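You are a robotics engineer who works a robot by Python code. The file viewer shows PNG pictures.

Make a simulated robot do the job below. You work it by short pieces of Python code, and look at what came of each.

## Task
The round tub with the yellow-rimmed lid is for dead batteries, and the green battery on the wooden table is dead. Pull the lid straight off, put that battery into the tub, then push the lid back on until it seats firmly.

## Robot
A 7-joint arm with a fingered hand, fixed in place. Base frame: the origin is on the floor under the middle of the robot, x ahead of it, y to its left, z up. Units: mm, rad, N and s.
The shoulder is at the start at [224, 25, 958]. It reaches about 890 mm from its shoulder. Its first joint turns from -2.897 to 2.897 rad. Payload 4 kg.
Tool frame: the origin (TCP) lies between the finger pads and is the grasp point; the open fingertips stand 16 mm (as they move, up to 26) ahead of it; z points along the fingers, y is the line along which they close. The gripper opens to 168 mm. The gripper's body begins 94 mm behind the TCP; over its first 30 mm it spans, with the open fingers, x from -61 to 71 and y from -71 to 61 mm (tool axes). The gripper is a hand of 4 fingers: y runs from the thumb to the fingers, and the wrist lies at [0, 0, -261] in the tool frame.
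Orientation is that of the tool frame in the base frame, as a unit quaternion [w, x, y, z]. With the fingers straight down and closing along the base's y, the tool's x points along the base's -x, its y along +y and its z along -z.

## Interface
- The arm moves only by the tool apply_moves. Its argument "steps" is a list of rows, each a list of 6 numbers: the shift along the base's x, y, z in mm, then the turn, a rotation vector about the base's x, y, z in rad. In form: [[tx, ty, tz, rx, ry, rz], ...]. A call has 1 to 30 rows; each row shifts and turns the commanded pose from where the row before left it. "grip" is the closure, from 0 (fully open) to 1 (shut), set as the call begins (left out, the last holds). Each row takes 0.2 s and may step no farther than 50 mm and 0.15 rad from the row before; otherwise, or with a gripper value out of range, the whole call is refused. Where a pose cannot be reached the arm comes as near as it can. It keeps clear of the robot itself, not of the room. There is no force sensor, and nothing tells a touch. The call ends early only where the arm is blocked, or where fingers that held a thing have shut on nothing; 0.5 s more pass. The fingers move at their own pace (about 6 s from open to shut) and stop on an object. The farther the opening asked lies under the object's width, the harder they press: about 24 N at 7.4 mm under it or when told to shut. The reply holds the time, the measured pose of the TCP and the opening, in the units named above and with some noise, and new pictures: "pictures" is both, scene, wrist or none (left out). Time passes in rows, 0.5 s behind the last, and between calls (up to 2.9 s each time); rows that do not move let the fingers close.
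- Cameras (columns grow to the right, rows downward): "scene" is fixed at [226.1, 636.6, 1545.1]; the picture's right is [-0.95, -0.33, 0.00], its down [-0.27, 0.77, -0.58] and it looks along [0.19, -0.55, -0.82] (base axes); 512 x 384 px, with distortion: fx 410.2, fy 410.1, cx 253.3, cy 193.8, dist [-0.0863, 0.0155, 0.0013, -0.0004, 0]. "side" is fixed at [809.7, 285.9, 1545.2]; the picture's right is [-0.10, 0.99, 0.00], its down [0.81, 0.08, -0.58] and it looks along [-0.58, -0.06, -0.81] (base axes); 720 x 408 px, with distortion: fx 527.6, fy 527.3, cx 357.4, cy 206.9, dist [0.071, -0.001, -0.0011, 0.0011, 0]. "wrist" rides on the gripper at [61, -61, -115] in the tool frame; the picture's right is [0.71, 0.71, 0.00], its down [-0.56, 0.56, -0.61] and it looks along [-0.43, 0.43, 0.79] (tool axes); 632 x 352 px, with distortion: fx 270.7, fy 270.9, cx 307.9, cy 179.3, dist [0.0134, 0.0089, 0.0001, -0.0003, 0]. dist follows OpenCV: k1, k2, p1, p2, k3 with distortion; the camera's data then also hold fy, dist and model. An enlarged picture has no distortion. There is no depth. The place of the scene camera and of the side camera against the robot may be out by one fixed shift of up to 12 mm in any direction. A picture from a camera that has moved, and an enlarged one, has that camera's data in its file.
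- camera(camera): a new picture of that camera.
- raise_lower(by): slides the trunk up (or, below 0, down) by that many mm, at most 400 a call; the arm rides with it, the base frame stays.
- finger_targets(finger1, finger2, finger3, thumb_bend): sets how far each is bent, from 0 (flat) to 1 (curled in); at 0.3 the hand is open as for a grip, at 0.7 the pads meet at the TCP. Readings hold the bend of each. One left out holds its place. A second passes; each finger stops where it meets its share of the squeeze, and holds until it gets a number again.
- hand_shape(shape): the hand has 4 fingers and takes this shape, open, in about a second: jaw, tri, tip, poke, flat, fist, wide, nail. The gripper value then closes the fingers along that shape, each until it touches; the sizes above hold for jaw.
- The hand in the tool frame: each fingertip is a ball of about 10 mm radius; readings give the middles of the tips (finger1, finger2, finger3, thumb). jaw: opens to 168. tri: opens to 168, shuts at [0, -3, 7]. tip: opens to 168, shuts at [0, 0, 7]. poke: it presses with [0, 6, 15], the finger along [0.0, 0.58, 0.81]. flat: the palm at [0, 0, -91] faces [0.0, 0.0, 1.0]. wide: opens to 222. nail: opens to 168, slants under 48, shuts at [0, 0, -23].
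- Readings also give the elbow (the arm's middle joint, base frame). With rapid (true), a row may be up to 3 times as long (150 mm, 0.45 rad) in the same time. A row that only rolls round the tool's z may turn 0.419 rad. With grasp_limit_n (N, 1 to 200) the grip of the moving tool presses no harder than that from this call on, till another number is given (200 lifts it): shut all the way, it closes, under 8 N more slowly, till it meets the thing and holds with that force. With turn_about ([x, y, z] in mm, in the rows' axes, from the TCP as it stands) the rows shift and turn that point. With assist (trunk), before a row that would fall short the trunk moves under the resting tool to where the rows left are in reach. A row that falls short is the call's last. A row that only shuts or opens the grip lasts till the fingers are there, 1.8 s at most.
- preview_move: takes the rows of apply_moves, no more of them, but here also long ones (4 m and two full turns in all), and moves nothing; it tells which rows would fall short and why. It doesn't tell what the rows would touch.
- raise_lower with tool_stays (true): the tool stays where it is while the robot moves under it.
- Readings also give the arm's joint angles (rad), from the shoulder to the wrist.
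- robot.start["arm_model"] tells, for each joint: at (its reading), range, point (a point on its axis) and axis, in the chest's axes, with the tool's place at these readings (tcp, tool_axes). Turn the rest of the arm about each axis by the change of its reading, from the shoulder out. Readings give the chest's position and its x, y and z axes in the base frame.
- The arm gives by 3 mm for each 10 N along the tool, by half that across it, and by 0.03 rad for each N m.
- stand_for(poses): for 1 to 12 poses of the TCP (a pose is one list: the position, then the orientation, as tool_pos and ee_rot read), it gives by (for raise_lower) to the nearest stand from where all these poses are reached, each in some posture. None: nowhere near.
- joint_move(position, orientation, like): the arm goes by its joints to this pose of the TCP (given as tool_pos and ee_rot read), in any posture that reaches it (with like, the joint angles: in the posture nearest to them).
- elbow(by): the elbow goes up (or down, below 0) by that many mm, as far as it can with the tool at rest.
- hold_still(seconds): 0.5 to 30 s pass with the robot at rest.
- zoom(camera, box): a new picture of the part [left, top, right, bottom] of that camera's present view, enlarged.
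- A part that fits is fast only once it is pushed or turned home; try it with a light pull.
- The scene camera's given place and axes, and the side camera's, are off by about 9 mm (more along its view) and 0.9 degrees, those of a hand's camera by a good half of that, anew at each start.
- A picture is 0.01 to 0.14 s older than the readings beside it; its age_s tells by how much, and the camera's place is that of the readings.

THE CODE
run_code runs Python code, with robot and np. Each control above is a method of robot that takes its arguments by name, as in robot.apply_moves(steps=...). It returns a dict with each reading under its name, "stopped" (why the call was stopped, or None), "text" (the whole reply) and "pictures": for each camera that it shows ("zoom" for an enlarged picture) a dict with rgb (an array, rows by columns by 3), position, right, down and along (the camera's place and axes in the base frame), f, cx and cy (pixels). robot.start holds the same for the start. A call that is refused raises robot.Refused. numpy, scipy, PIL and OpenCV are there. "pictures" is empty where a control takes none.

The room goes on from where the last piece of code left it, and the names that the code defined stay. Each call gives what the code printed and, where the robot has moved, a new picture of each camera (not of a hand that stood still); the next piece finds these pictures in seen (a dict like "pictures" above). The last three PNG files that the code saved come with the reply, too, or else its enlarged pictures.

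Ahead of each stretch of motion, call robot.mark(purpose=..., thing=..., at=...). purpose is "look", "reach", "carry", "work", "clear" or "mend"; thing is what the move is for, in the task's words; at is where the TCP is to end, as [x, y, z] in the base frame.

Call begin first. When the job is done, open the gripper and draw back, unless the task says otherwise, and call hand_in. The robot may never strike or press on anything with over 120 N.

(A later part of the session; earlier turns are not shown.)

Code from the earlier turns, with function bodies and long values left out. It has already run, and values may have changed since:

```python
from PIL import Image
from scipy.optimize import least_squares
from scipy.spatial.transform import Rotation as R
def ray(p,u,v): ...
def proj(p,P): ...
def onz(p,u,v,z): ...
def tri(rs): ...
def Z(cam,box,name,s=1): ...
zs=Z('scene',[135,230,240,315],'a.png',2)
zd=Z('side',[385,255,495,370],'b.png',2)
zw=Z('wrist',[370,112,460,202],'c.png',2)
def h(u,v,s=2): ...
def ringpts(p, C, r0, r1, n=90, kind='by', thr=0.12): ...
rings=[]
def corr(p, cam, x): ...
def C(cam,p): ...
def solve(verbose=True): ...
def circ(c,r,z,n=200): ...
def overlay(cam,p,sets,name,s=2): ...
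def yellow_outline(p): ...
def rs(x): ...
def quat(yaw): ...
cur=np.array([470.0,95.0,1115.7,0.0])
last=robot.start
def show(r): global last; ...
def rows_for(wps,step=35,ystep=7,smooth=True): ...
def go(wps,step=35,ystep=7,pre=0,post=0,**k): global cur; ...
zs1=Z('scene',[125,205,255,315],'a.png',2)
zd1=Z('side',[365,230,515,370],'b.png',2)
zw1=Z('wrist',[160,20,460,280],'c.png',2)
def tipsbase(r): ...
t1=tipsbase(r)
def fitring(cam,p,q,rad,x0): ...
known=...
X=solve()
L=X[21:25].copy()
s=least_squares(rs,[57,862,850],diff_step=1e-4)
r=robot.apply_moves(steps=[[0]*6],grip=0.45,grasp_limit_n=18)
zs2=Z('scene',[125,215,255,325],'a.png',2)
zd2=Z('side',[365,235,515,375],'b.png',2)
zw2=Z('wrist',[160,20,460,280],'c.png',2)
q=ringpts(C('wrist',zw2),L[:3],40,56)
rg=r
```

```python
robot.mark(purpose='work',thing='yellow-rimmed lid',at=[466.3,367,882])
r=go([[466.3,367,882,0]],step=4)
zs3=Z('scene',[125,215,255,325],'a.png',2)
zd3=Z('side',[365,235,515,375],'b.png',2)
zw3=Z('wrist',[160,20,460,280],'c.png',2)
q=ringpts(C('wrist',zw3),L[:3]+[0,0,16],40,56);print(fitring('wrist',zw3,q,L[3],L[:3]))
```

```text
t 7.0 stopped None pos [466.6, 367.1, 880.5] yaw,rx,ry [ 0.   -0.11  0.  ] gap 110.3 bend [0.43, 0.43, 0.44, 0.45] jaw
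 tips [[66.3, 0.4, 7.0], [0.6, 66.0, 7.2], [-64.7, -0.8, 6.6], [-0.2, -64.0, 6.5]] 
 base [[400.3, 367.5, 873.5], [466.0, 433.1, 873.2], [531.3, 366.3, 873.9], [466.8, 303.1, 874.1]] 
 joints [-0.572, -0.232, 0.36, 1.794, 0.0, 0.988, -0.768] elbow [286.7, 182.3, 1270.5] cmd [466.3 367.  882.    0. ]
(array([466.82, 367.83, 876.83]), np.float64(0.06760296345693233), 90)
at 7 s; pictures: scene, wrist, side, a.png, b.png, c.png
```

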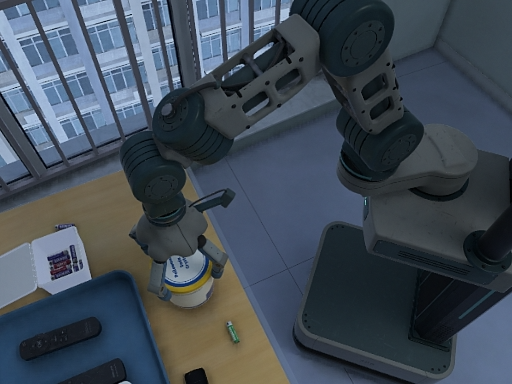

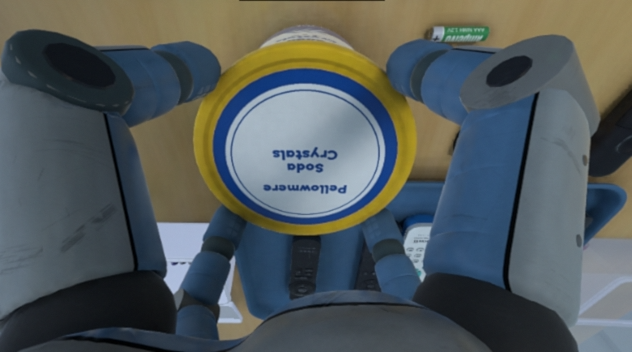

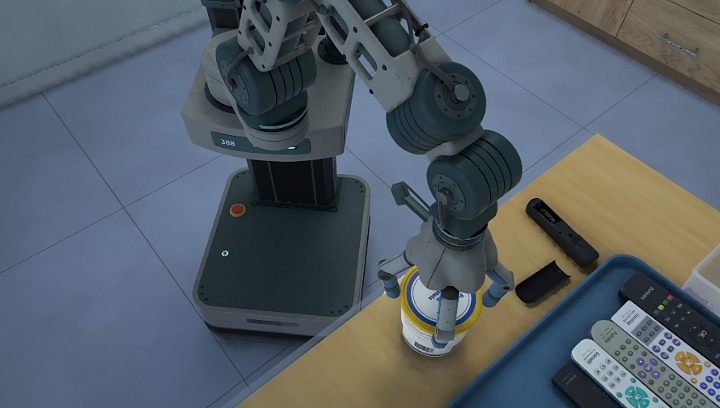

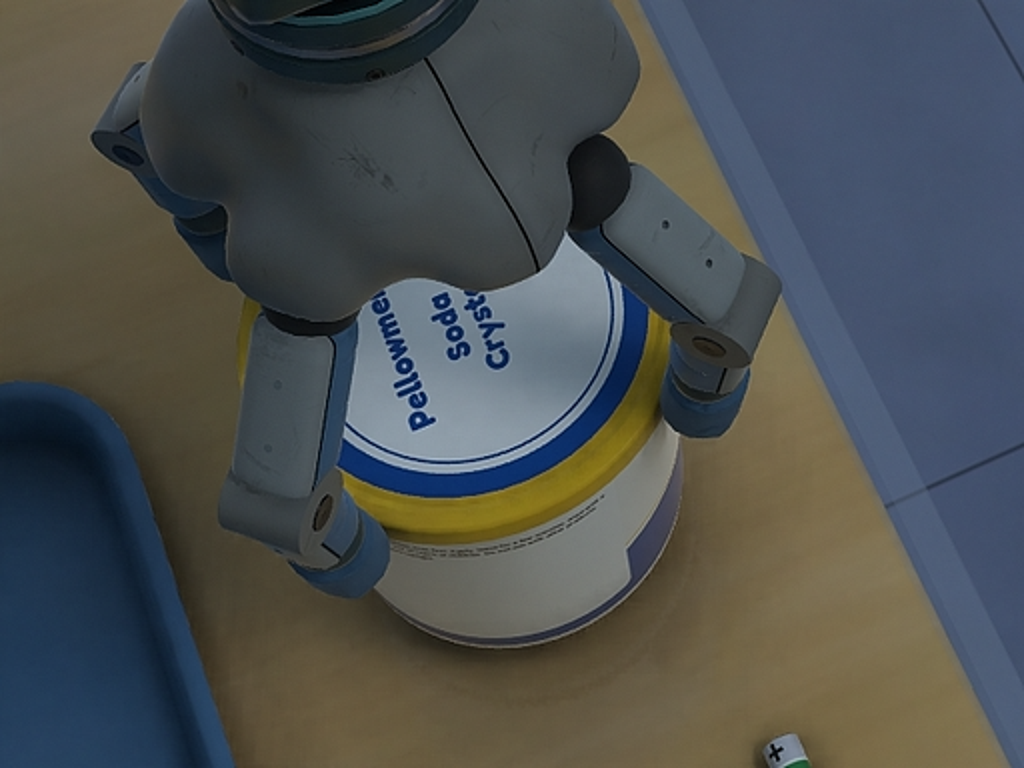

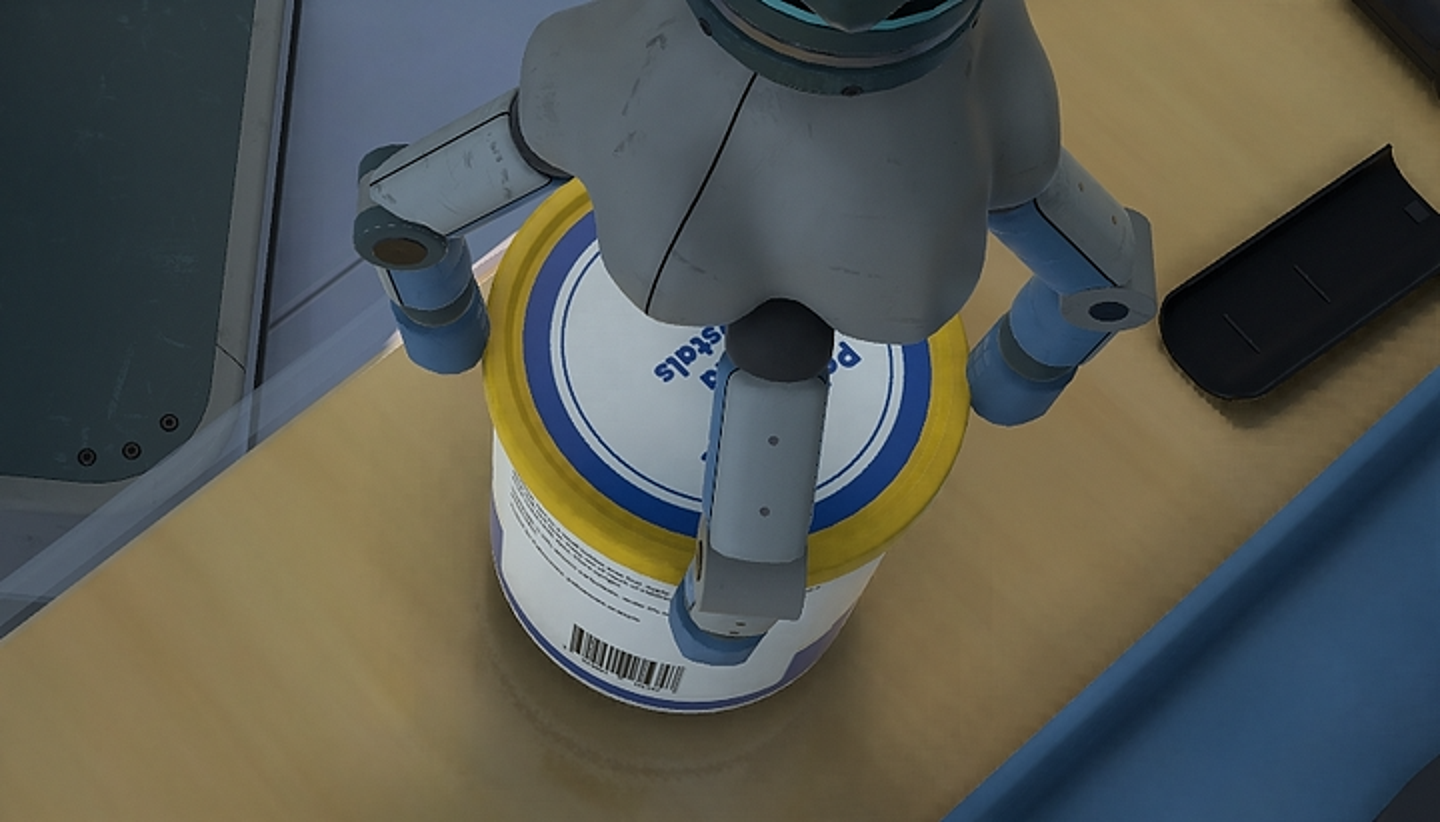

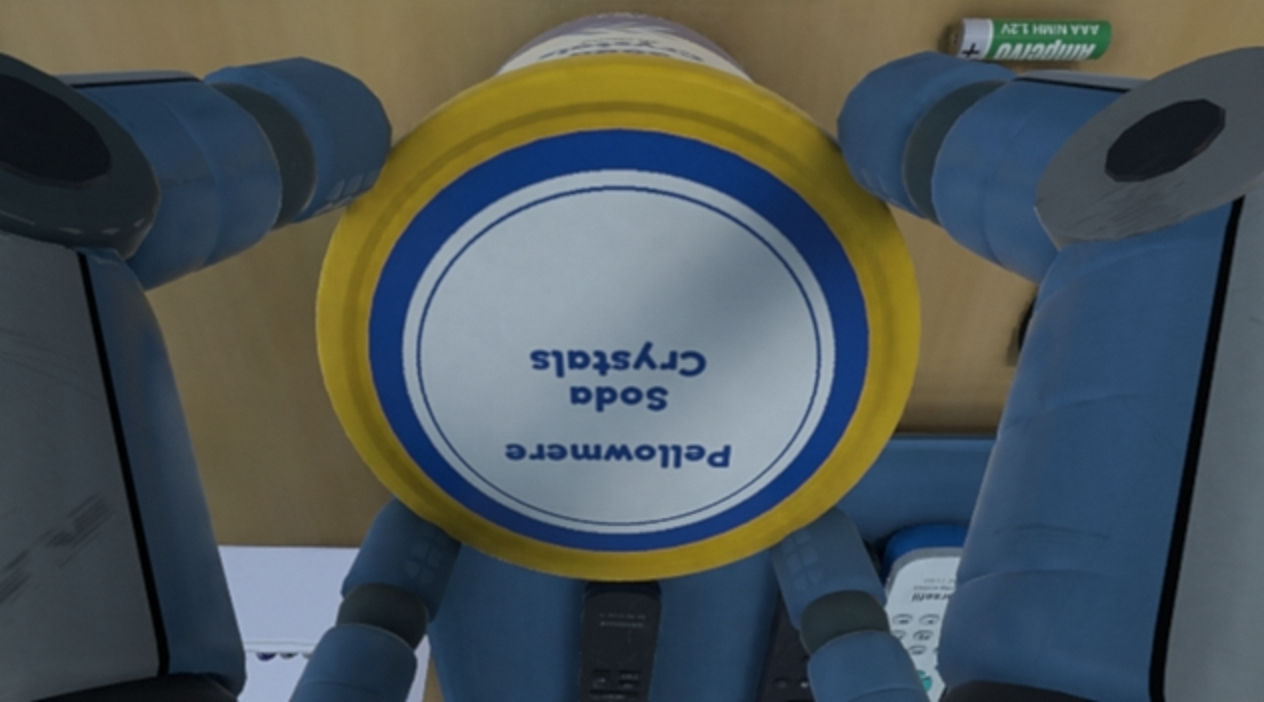

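```python
a=Z('side',[375,268,425,318],'a.png',2)
b=Z('side',[462,290,512,345],'b.png',2)
c=Z('scene',[185,255,235,300],'c.png',2)
for i in range(5):
    rr=robot.camera(camera='wrist');print(rr.get('tool_pos'),rr['pictures']['wrist']['position'],rr.get('time_s'))
print(zw2['position'],zw3['position'],rg['chest position'],r['chest position'],r['trunk travel left (down, up)'])
print(r['text'])
```

```text
None [406.4 307.6 996.9] None
None [406.4 307.6 996.9] None
None [406.4 307.6 996.9] None
None [406.4 307.6 996.9] None
None [406.4 307.6 996.9] None
[406.4 306.5 979.3] [406.4 307.6 996.9] [-0.0, 1.0, 1036.4] [0.4, 1.4, 1036.4] [-521.0, 69.0]
time_s: 7.0
tool_pos: [466.6, 367.1, 880.5]
ee_rot: [0.0, 0.0, 1.0, -0.001]
finger_gap: 110.3
shape: jaw
bend: [0.43, 0.43, 0.44, 0.45]
fingertips: [[66.3, 0.4, 7.0], [0.6, 66.0, 7.2], [-64.7, -0.8, 6.6], [-0.2, -64.0, 6.5]]
joint angles: [-0.572, -0.232, 0.36, 1.794, 0.0, 0.988, -0.768]
elbow: [286.7, 182.3, 1270.5]
joints allow a turn about the tool's z of: [4.014, -2.269]
trunk travel left (down, up): [-521.0, 69.0]
chest position: [0.4, 1.4, 1036.4]
chest axes: [[1.0, 0.0, -0.0005], [0.0, 1.0, -0.0006], [0.0005, 0.0006, 1.0]]
at 7 s; pictures: a.png, b.png, c.png
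```

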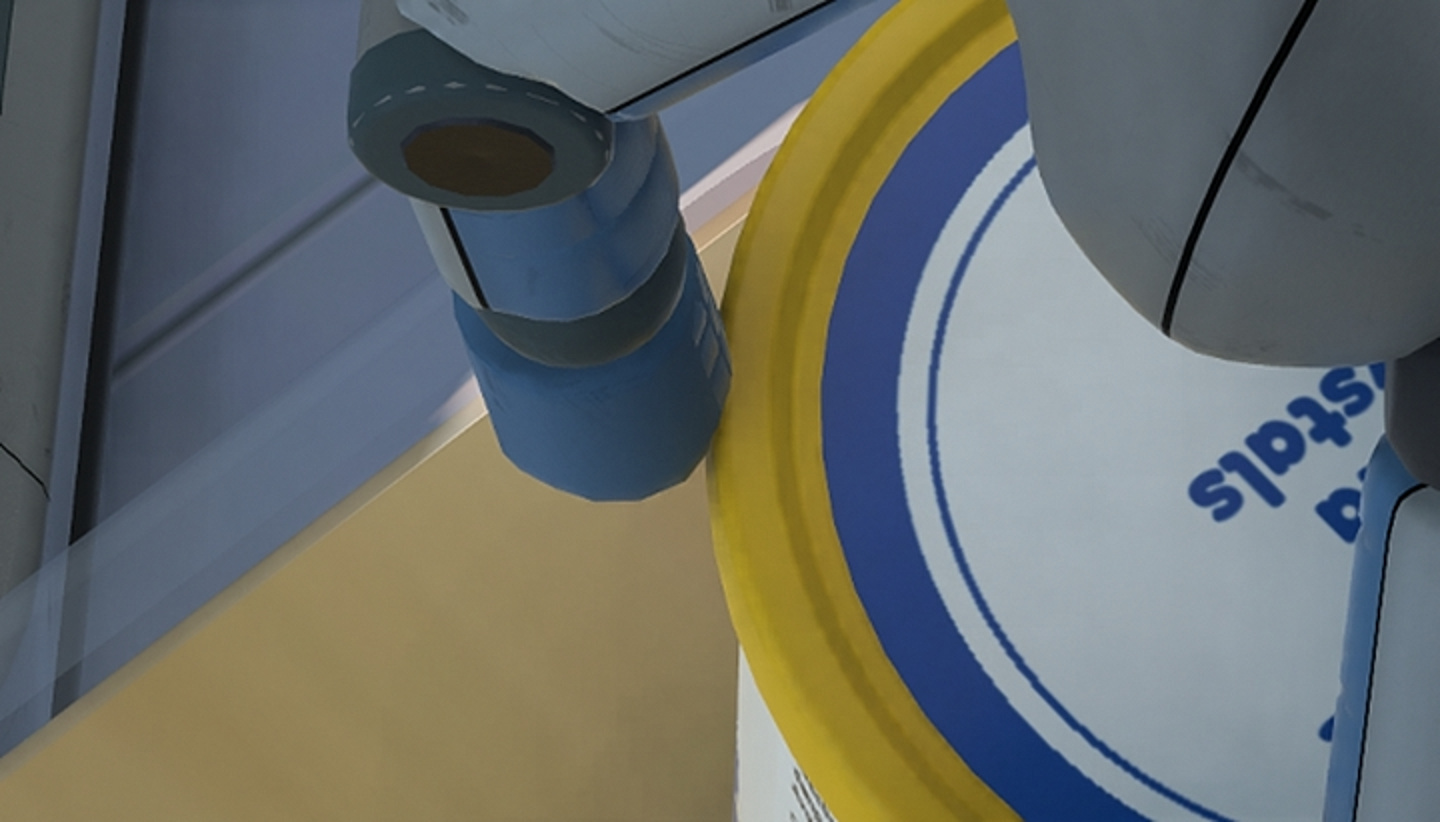

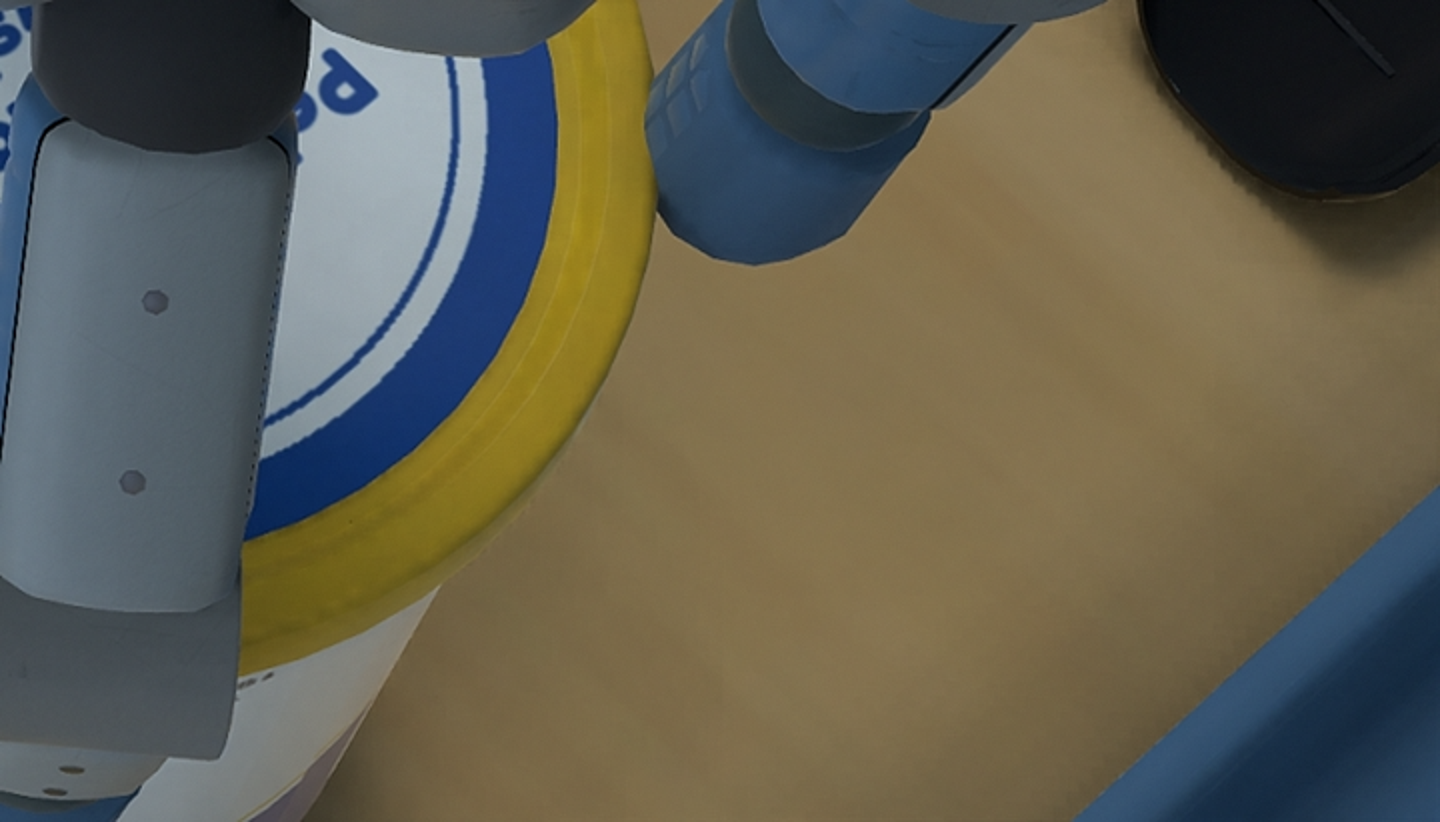

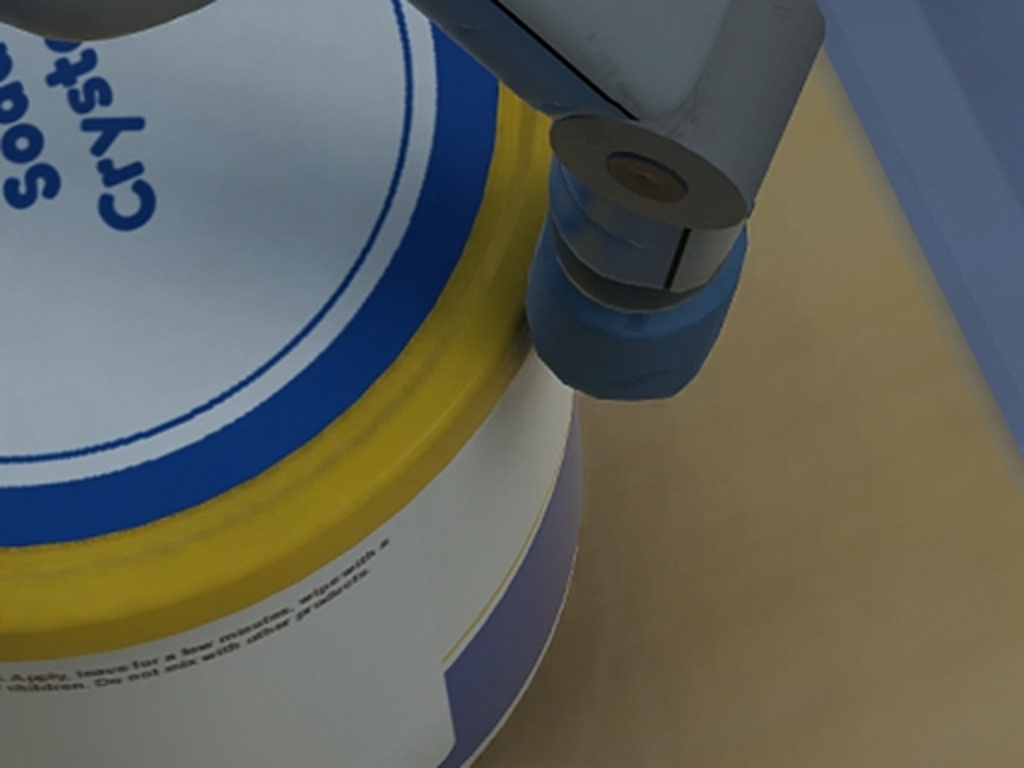

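```python
def fit2(ps,pd,c0):
    qs=[(C('scene',ps),ringpts(C('scene',ps),c0,44,53,n=180)),(C('side',pd),ringpts(C('side',pd),c0,44,53,n=180))]
    def f(x):
        o=[]
        for pp,q in qs:
            W=np.array([onz(pp,u,v,x[2]) for u,v in q]);o.append(np.hypot(W[:,0]-x[0],W[:,1]-x[1])-L[3])
        return np.concatenate(o)
    s=least_squares(f,c0,loss='cauchy',f_scale=.15);return s.x,np.median(abs(s.fun)),len(s.fun)
print(fit2(zs1,zd1,L[:3]));print(fit2(zs2,zd2,L[:3]));print(fit2(zs3,zd3,L[:3]+[0,0,17]))
def sil(cam,p,uv,c):
    o,d=ray(C(cam,p),*h(*uv));t=((c[:2]-o[:2])@d[:2])/(d[:2]@d[:2]);P=o+t*d
    return round(np.linalg.norm(P[:2]-c[:2]),1),round(P[2],1)
print([sil('scene',zs,uv,L) for uv in[(306,556),(345,625),(756,398),(761,480)]])
print([sil('side',zd,uv,L) for uv in[(431,420),(430,520),(897,567),(865,625)]])
print([sil('wrist',zw,uv,L) for uv in[(401,445),(360,305),(830,229),(720,105)]])
Image.fromarray(zw['rgb'][90:260,170:440]).resize((1350,850),Image.BICUBIC).save('a.png')
_=Z('wrist',[245,10,375,70],'b.png',2)
```

```text
(array([466.73, 366.91, 859.72]), np.float64(0.03917250945095674), 227)
(array([466.68, 366.92, 859.85]), np.float64(0.03269610159345859), 163)
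(array([466.55, 368.25, 876.77]), np.float64(0.04012443307246372), 163)
[(np.float64(51.5), np.float64(793.8)), (np.float64(50.2), np.float64(751.2)), (np.float64(51.4), np.float64(791.6)), (np.float64(49.0), np.float64(746.6))]
[(np.float64(51.2), np.float64(793.1)), (np.float64(47.9), np.float64(740.4)), (np.float64(51.3), np.float64(794.0)), (np.float64(49.8), np.float64(760.1))]
[(np.float64(52.2), np.float64(820.1)), (np.float64(49.1), np.float64(758.6)), (np.float64(52.6), np.float64(820.9)), (np.float64(49.9), np.float64(756.4))]
at 7 s; pictures: a.png, b.png
```

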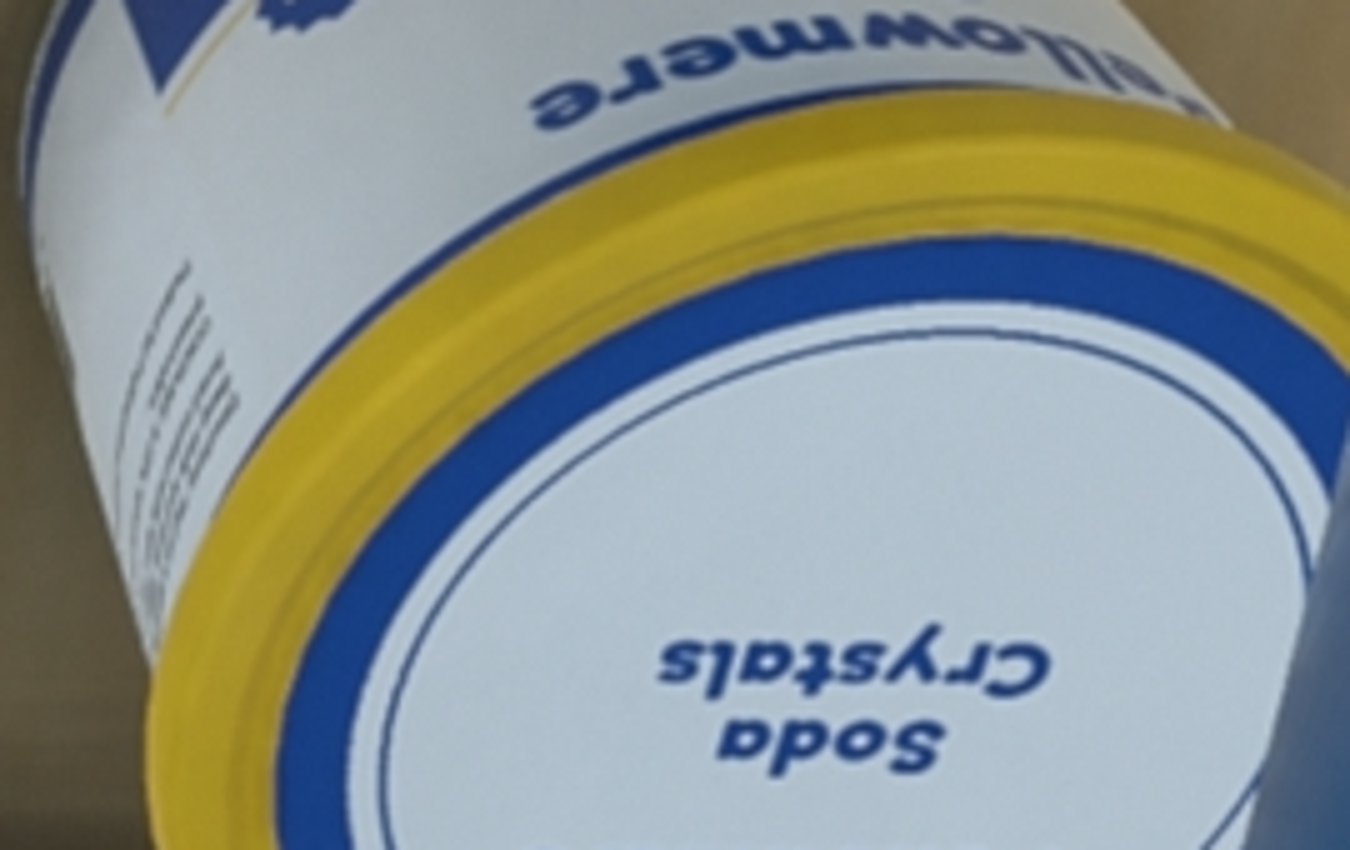

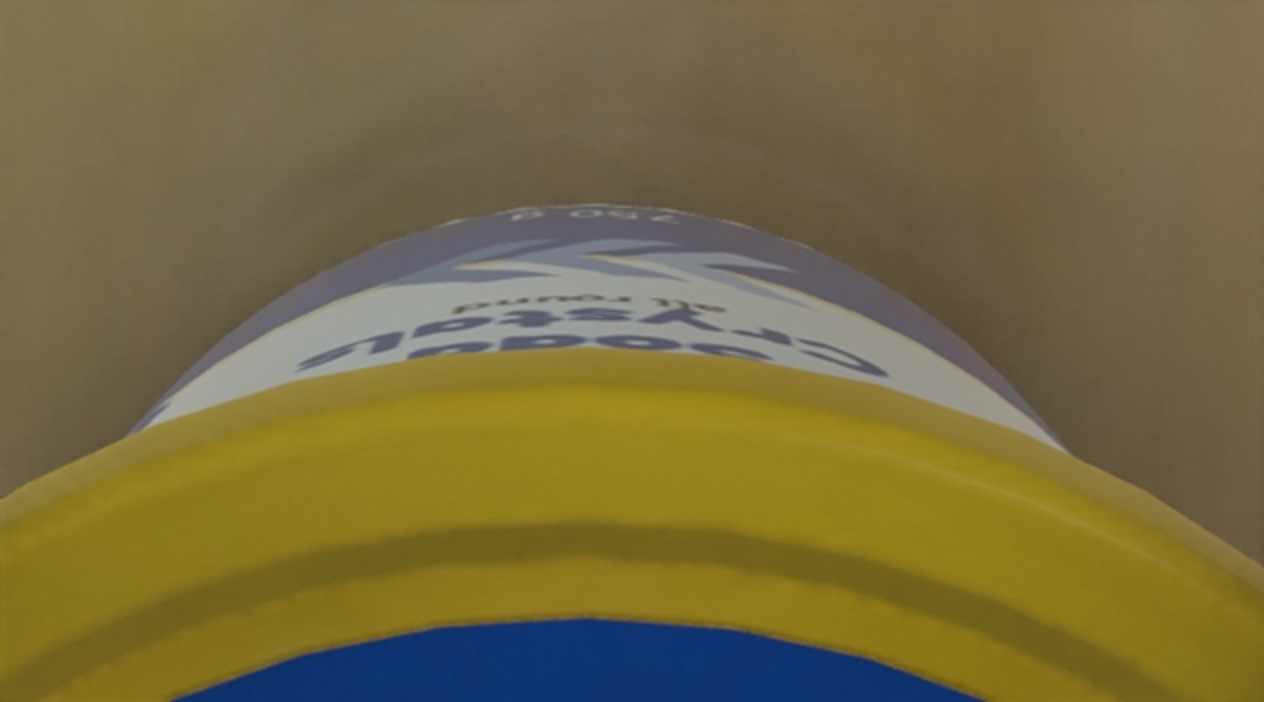

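```python
robot.mark(purpose='mend',thing='yellow-rimmed lid',at=[466.3,367,867.5])
r=go([[466.3,366.7,864,0]],step=7)
r=robot.apply_moves(steps=[[0]*6],grip=0.275);show(r)
r=go([[466.5,367,867.5,0]],step=10)
r=robot.apply_moves(steps=[[0]*6],grip=0.45,grasp_limit_n=6);show(r)
a=Z('side',[375,268,425,318],'a.png',2)
zs4=Z('scene',[125,215,255,325],'b.png',2)
zd4=Z('side',[365,235,515,375],'c.png',2)
print(fit2(zs4,zd4,L[:3]))
```

```text
t 8.5 stopped None pos [467.2, 367.0, 865.3] yaw,rx,ry [0. 0. 0.] gap 110.3 bend [0.43, 0.43, 0.44, 0.45] jaw
 tips [[66.3, 0.4, 7.0], [0.6, 66.0, 7.2], [-64.7, -0.8, 6.6], [-0.2, -64.0, 6.5]] 
 base [[400.9, 367.4, 858.3], [466.6, 433.0, 858.1], [531.9, 366.2, 858.7], [467.4, 303.0, 858.8]] 
 joints [-0.571, -0.236, 0.389, 1.817, 0.0, 0.935, -0.766] elbow [291.6, 186.0, 1267.6] cmd [466.3 366.7 864.    0. ]
t 9.5 stopped None pos [465.4, 367.1, 864.8] yaw,rx,ry [0.11 0.   0.  ] gap 120.8 bend [0.41, 0.41, 0.41, 0.42] jaw
 tips [[70.9, -0.4, 7.0], [0.0, 70.8, 6.9], [-70.3, 0.0, 7.1], [0.2, -70.0, 6.2]] 
 base [[394.5, 366.6, 857.8], [465.3, 437.9, 857.9], [535.7, 367.2, 857.7], [465.3, 297.1, 858.6]] 
 joints [-0.571, -0.236, 0.389, 1.819, 0.0, 0.934, -0.764] elbow [291.0, 184.7, 1263.0] cmd [466.3 366.7 864.    0. ]
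t 10.1 stopped None pos [466.5, 368.7, 867.4] yaw,rx,ry [0. 0. 0.] gap 120.9 bend [0.41, 0.41, 0.41, 0.42] jaw
 tips [[70.9, -0.4, 7.0], [0.0, 70.8, 6.9], [-70.3, 0.0, 7.1], [0.1, -70.6, 5.5]] 
 base [[395.6, 368.3, 860.4], [466.5, 439.5, 860.5], [536.8, 368.7, 860.3], [466.4, 298.1, 861.9]] 
 joints [-0.571, -0.236, 0.387, 1.81, 0.0, 0.944, -0.766] elbow [289.9, 185.1, 1268.6] cmd [466.5 367.  867.5   0. ]
t 10.9 stopped None pos [466.5, 368.8, 867.4] yaw,rx,ry [0.11 0.   0.  ] gap 111.6 bend [0.43, 0.42, 0.43, 0.44] jaw
 tips [[65.3, 0.0, 7.1], [0.2, 68.1, 5.4], [-65.4, 0.7, 6.8], [0.5, -65.1, 5.6]] 
 base [[401.2, 368.7, 860.3], [466.2, 436.9, 862.0], [531.9, 369.6, 860.6], [466.1, 303.7, 861.8]] 
 joints [-0.571, -0.236, 0.387, 1.81, 0.0, 0.944, -0.766] elbow [289.9, 185.1, 1268.6] cmd [466.5 367.  867.5   0. ]
(array([466.38, 368.29, 859.84]), np.float64(0.03278506750013577), 163)
at 11 s; pictures: scene, wrist, side, a.png, b.png, c.png
```

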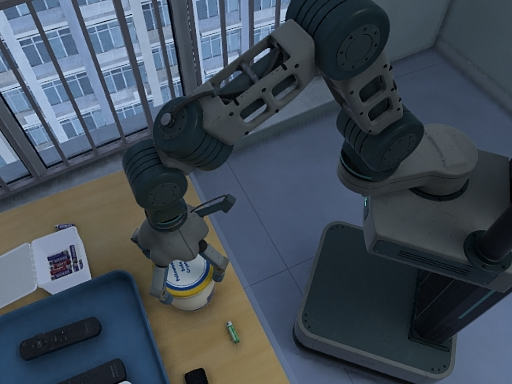

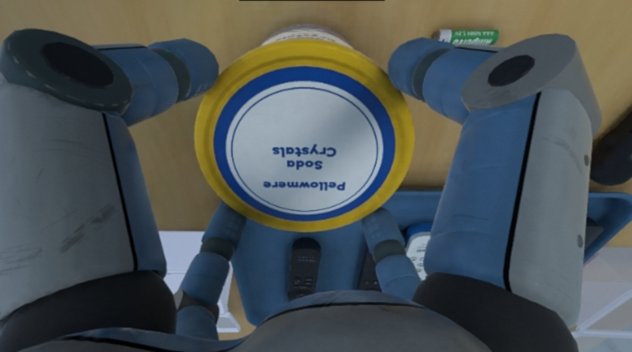

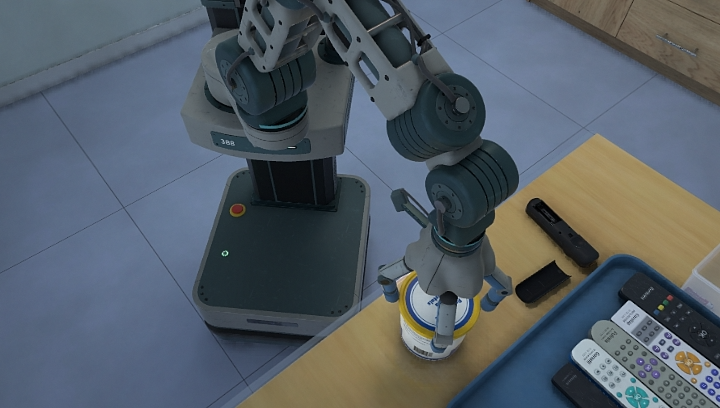

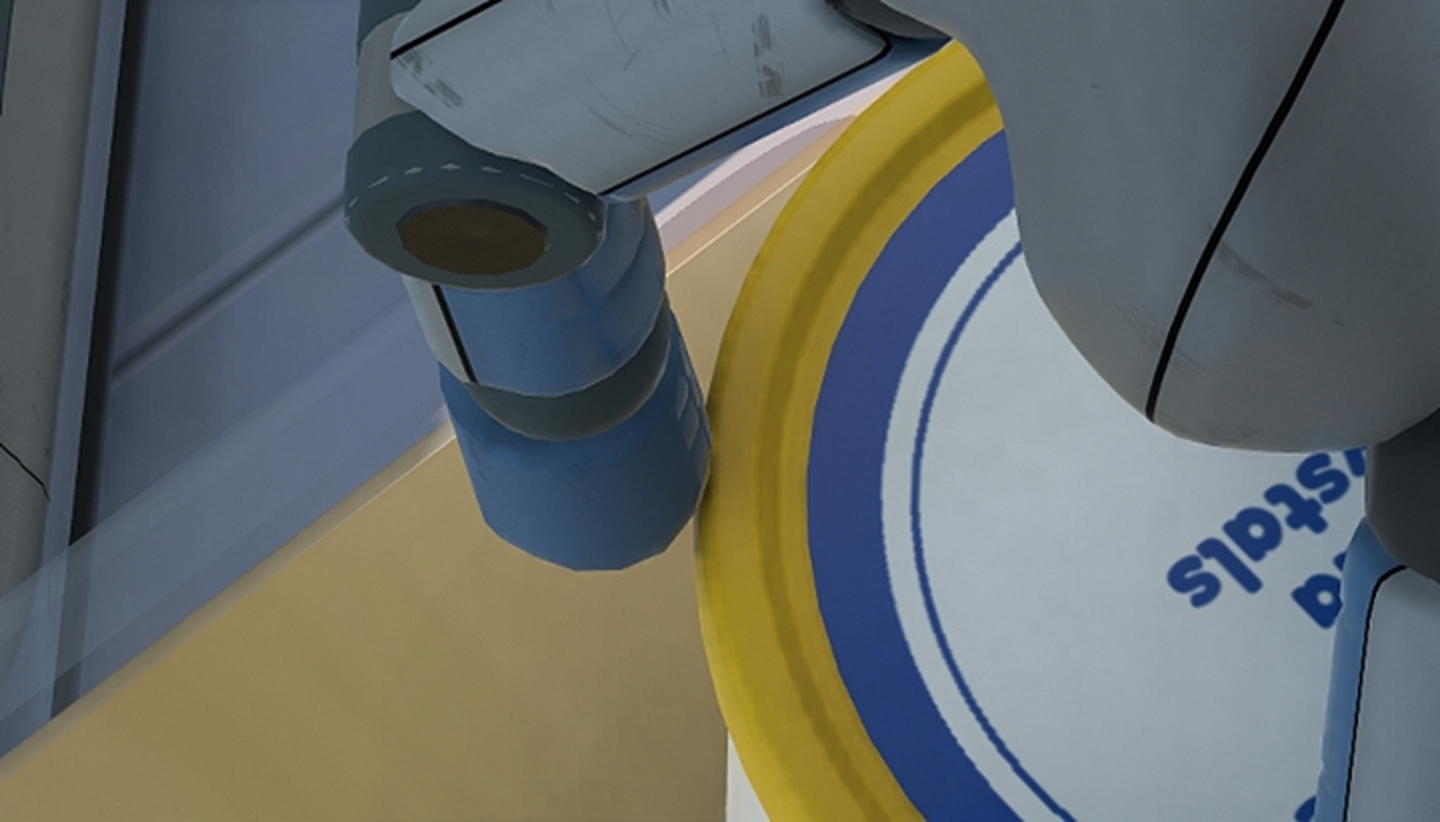

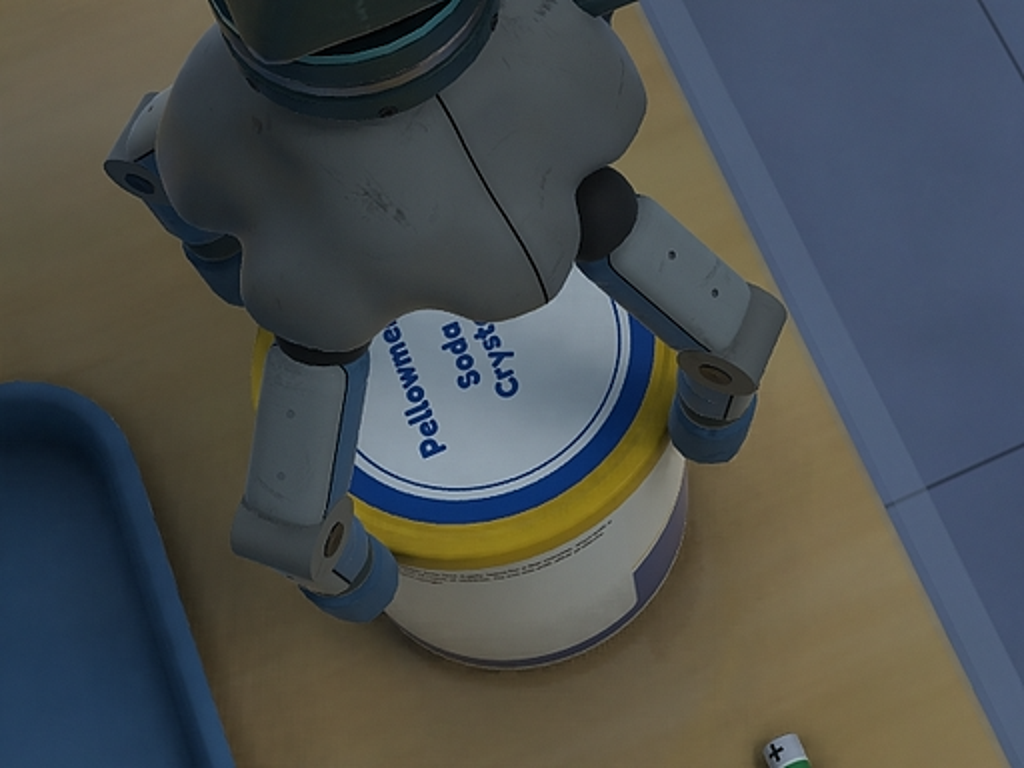

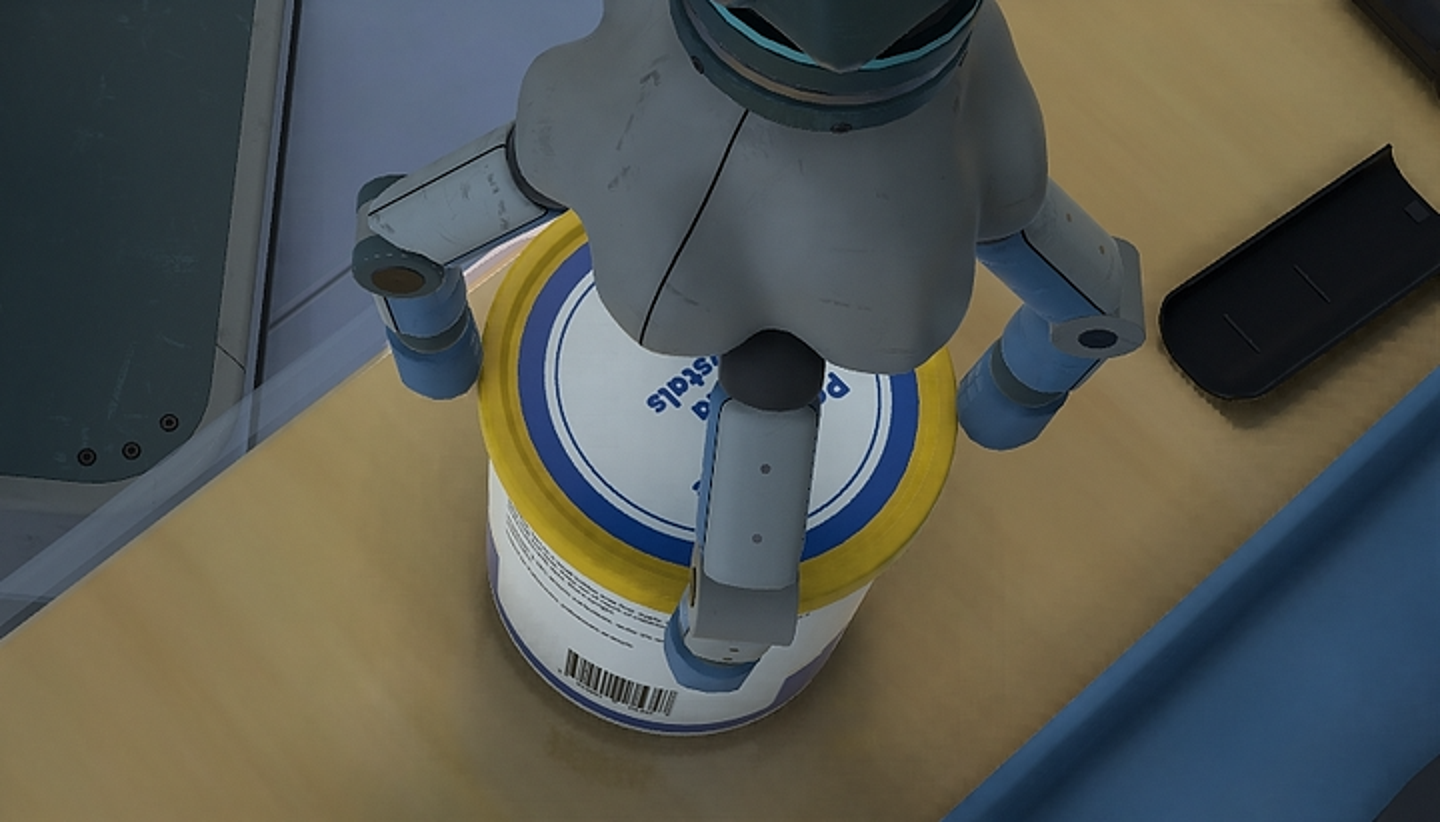

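```python
robot.mark(purpose='work',thing='yellow-rimmed lid',at=[466.5,368,882])
r=go([[466.5,367,882,0]],step=4)
a=Z('side',[375,268,425,318],'a.png',2)
zs5=Z('scene',[125,215,255,325],'b.png',2)
zd5=Z('side',[365,235,515,375],'c.png',2)
print(fit2(zs5,zd5,L[:3]+[0,1.5,12]))
```

```text
t 12.5 stopped None pos [467.5, 367.0, 881.1] yaw,rx,ry [ 0.   -0.11  0.  ] gap 111.6 bend [0.43, 0.42, 0.43, 0.44] jaw
 tips [[65.3, 0.0, 7.1], [0.2, 68.1, 5.4], [-65.4, 0.7, 6.8], [0.5, -65.1, 5.6]] 
 base [[402.2, 367.0, 874.0], [467.3, 435.1, 875.6], [532.9, 367.7, 874.3], [467.0, 301.9, 875.6]] 
 joints [-0.569, -0.236, 0.36, 1.792, 0.0, 0.99, -0.766] elbow [286.9, 180.9, 1271.4] cmd [466.5 367.  882.    0. ]
(array([467.04, 367.79, 872.78]), np.float64(0.03161142347520496), 167)
at 12 s; pictures: scene, wrist, side, a.png, b.png, c.png
```

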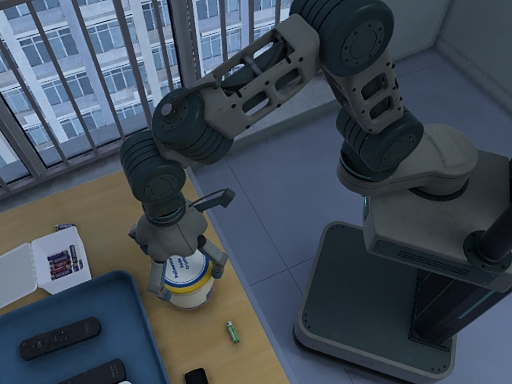

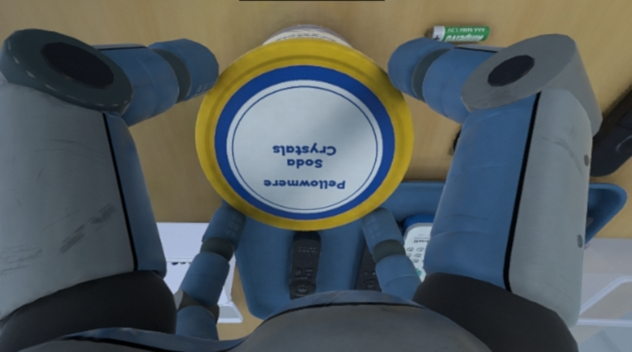

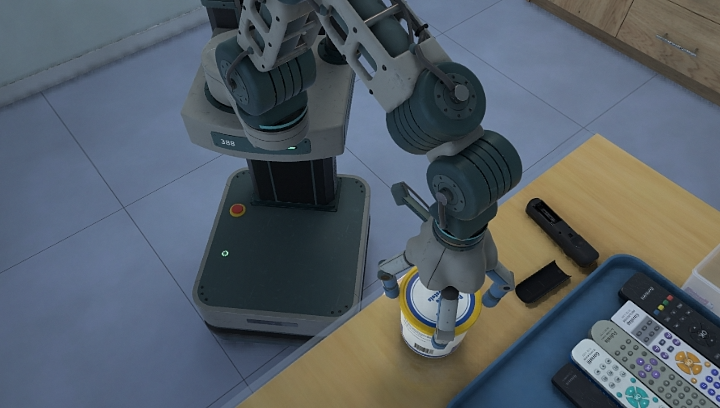

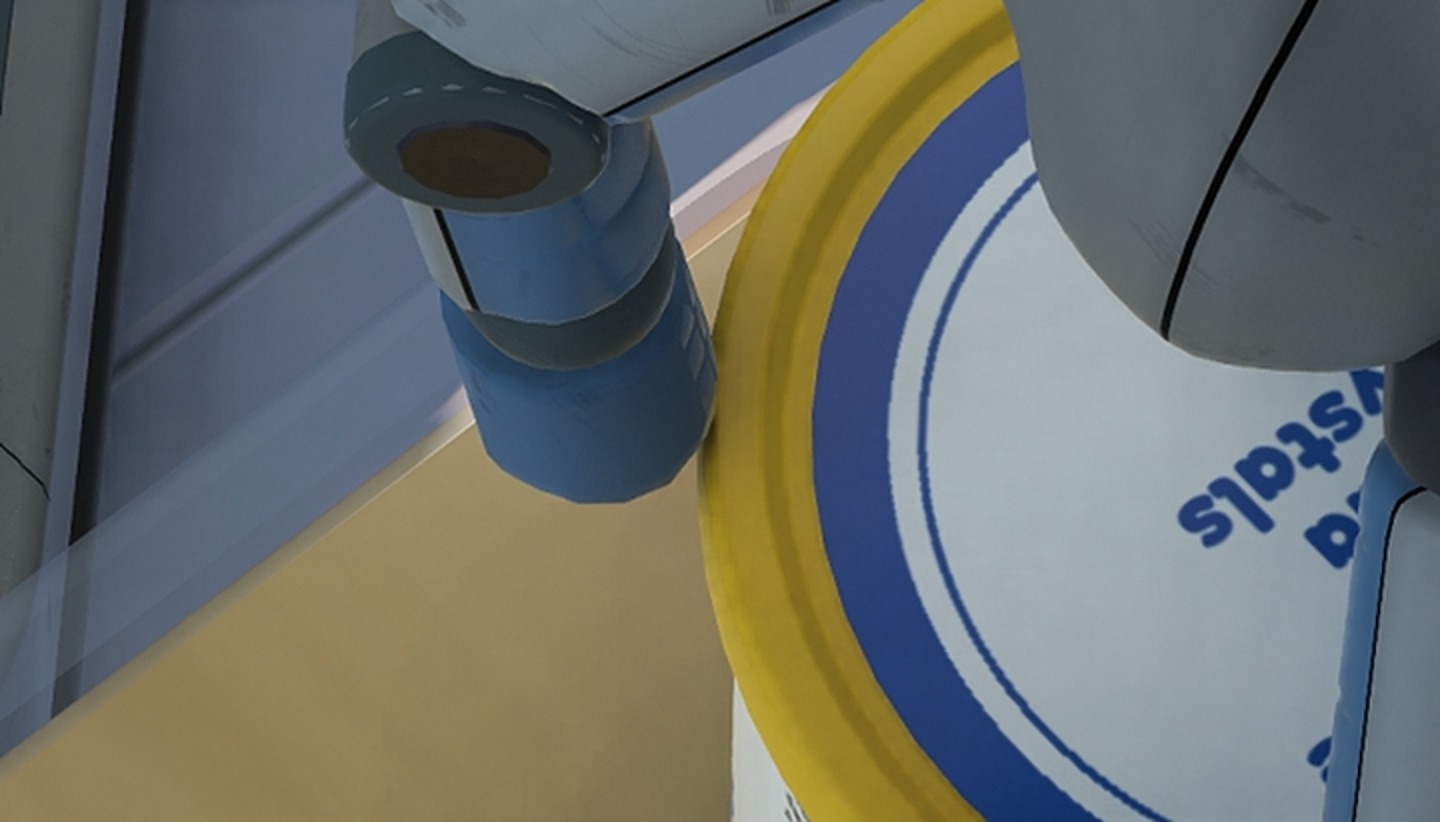

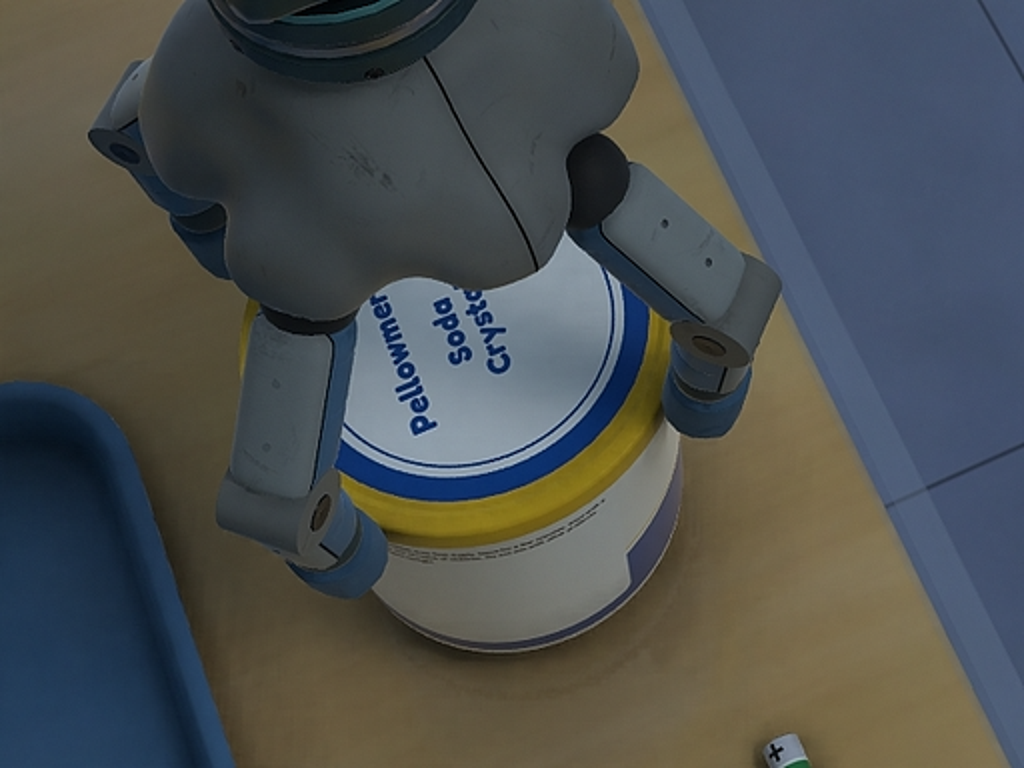

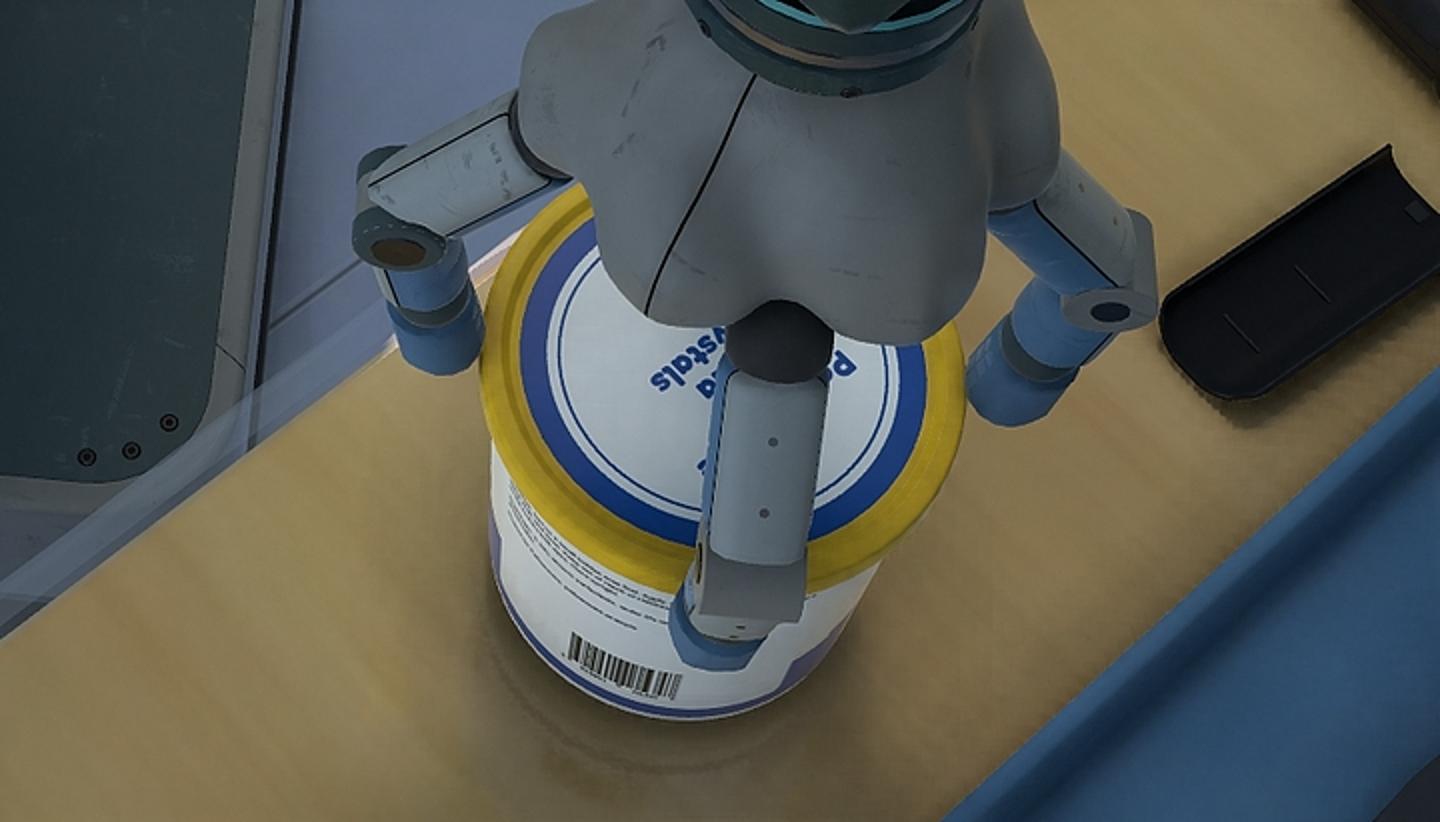

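```python
al=np.radians(17)
c=np.array([467.0,367.8])
P=np.array([c[0],c[1]-8,834.5]);T=P+7*np.array([0,np.sin(al),np.cos(al)])
d=T-np.array([466.5,367,868]);print(T,d)
print(robot.preview_move(steps=[[0,0,-14,0,0,0],[*d,-al,0,0],[0,0,-7,-0.2,0,0]])['text'])
robot.mark(purpose='mend',thing='tub and its lid',at=T.round(1).tolist())
r=go([[466.5,367,868,0]],step=7)
r=robot.apply_moves(steps=[[0]*6],grip=0.12,grasp_limit_n=22);show(r)
w=np.array([.1,.2,.2,.2,.2,.1])
r=robot.apply_moves(steps=[[*(d*k),-al*k,0,0] for k in w]);cur[:3]=T;show(r)
zs6=Z('scene',[115,215,265,335],'a.png',2)
zd6=Z('side',[365,235,515,375],'b.png',2)
zw6=Z('wrist',[130,0,490,300],'c.png',2)
q=ringpts(C('wrist',zw6),L[:3],40,56);print(fitring('wrist',zw6,q,L[3],L[:3]))
```

```text
[467.   361.85 841.19] [  0.5   -5.15 -26.81]
every row is in reach
fingertips at the last pose, as now bent (base frame): [[401.0, 359.0, 828.0], [467.0, 419.0, 797.0], [533.0, 359.0, 828.0], [467.0, 302.0, 860.0]]
t 13.7 stopped None pos [466.7, 367.5, 868.2] yaw,rx,ry [ 0.11 -0.11 -0.  ] gap 111.6 bend [0.43, 0.42, 0.43, 0.44] jaw
 tips [[65.3, 0.0, 7.1], [0.2, 68.1, 5.4], [-65.4, 0.7, 6.8], [0.5, -65.1, 5.6]] 
 base [[401.4, 367.4, 861.1], [466.4, 435.6, 862.7], [532.1, 368.3, 861.4], [466.3, 302.4, 862.7]] 
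 joints [-0.569, -0.237, 0.384, 1.81, 0.0, 0.949, -0.766] elbow [291.8, 184.4, 1266.9] cmd [466.5 367.  868.    0. ]
t 14.8 stopped None pos [464.9, 367.5, 867.2] yaw,rx,ry [0.11 0.   0.  ] gap 148.6 bend [0.35, 0.35, 0.35, 0.35] jaw
 tips [[82.9, 0.4, 6.3], [0.3, 83.1, 7.1], [-82.6, 1.0, 7.5], [0.2, -84.4, 7.1]] 
 base [[382.0, 367.7, 860.9], [464.4, 450.6, 860.1], [547.5, 368.7, 859.7], [464.9, 283.1, 860.1]] 
 joints [-0.569, -0.239, 0.382, 1.813, 0.0, 0.946, -0.764] elbow [291.8, 184.4, 1266.9] cmd [466.5 367.  868.    0. ]
t 16.5 stopped None pos [467.0, 362.4, 841.5] yaw,rx,ry [ -0.15 -16.91   0.25] gap 148.7 bend [0.35, 0.35, 0.35, 0.35] jaw
 tips [[82.9, 0.4, 6.3], [0.3, 83.1, 7.1], [-82.6, 1.0, 7.5], [0.2, -84.4, 7.1]] 
 base [[384.1, 361.2, 835.7], [466.8, 439.8, 810.5], [549.6, 361.0, 833.7], [466.7, 279.6, 859.3]] 
 joints [-0.654, -0.3, 0.646, 1.546, 0.424, 1.162, -0.986] elbow [300.9, 250.8, 1222.4] cmd [467.   361.85 841.19   0.  ]
(array([466.61, 367.1 , 860.59]), np.float64(0.05098736112971811), 90)
at 16 s; pictures: scene, wrist, side, a.png, b.png, c.png
```

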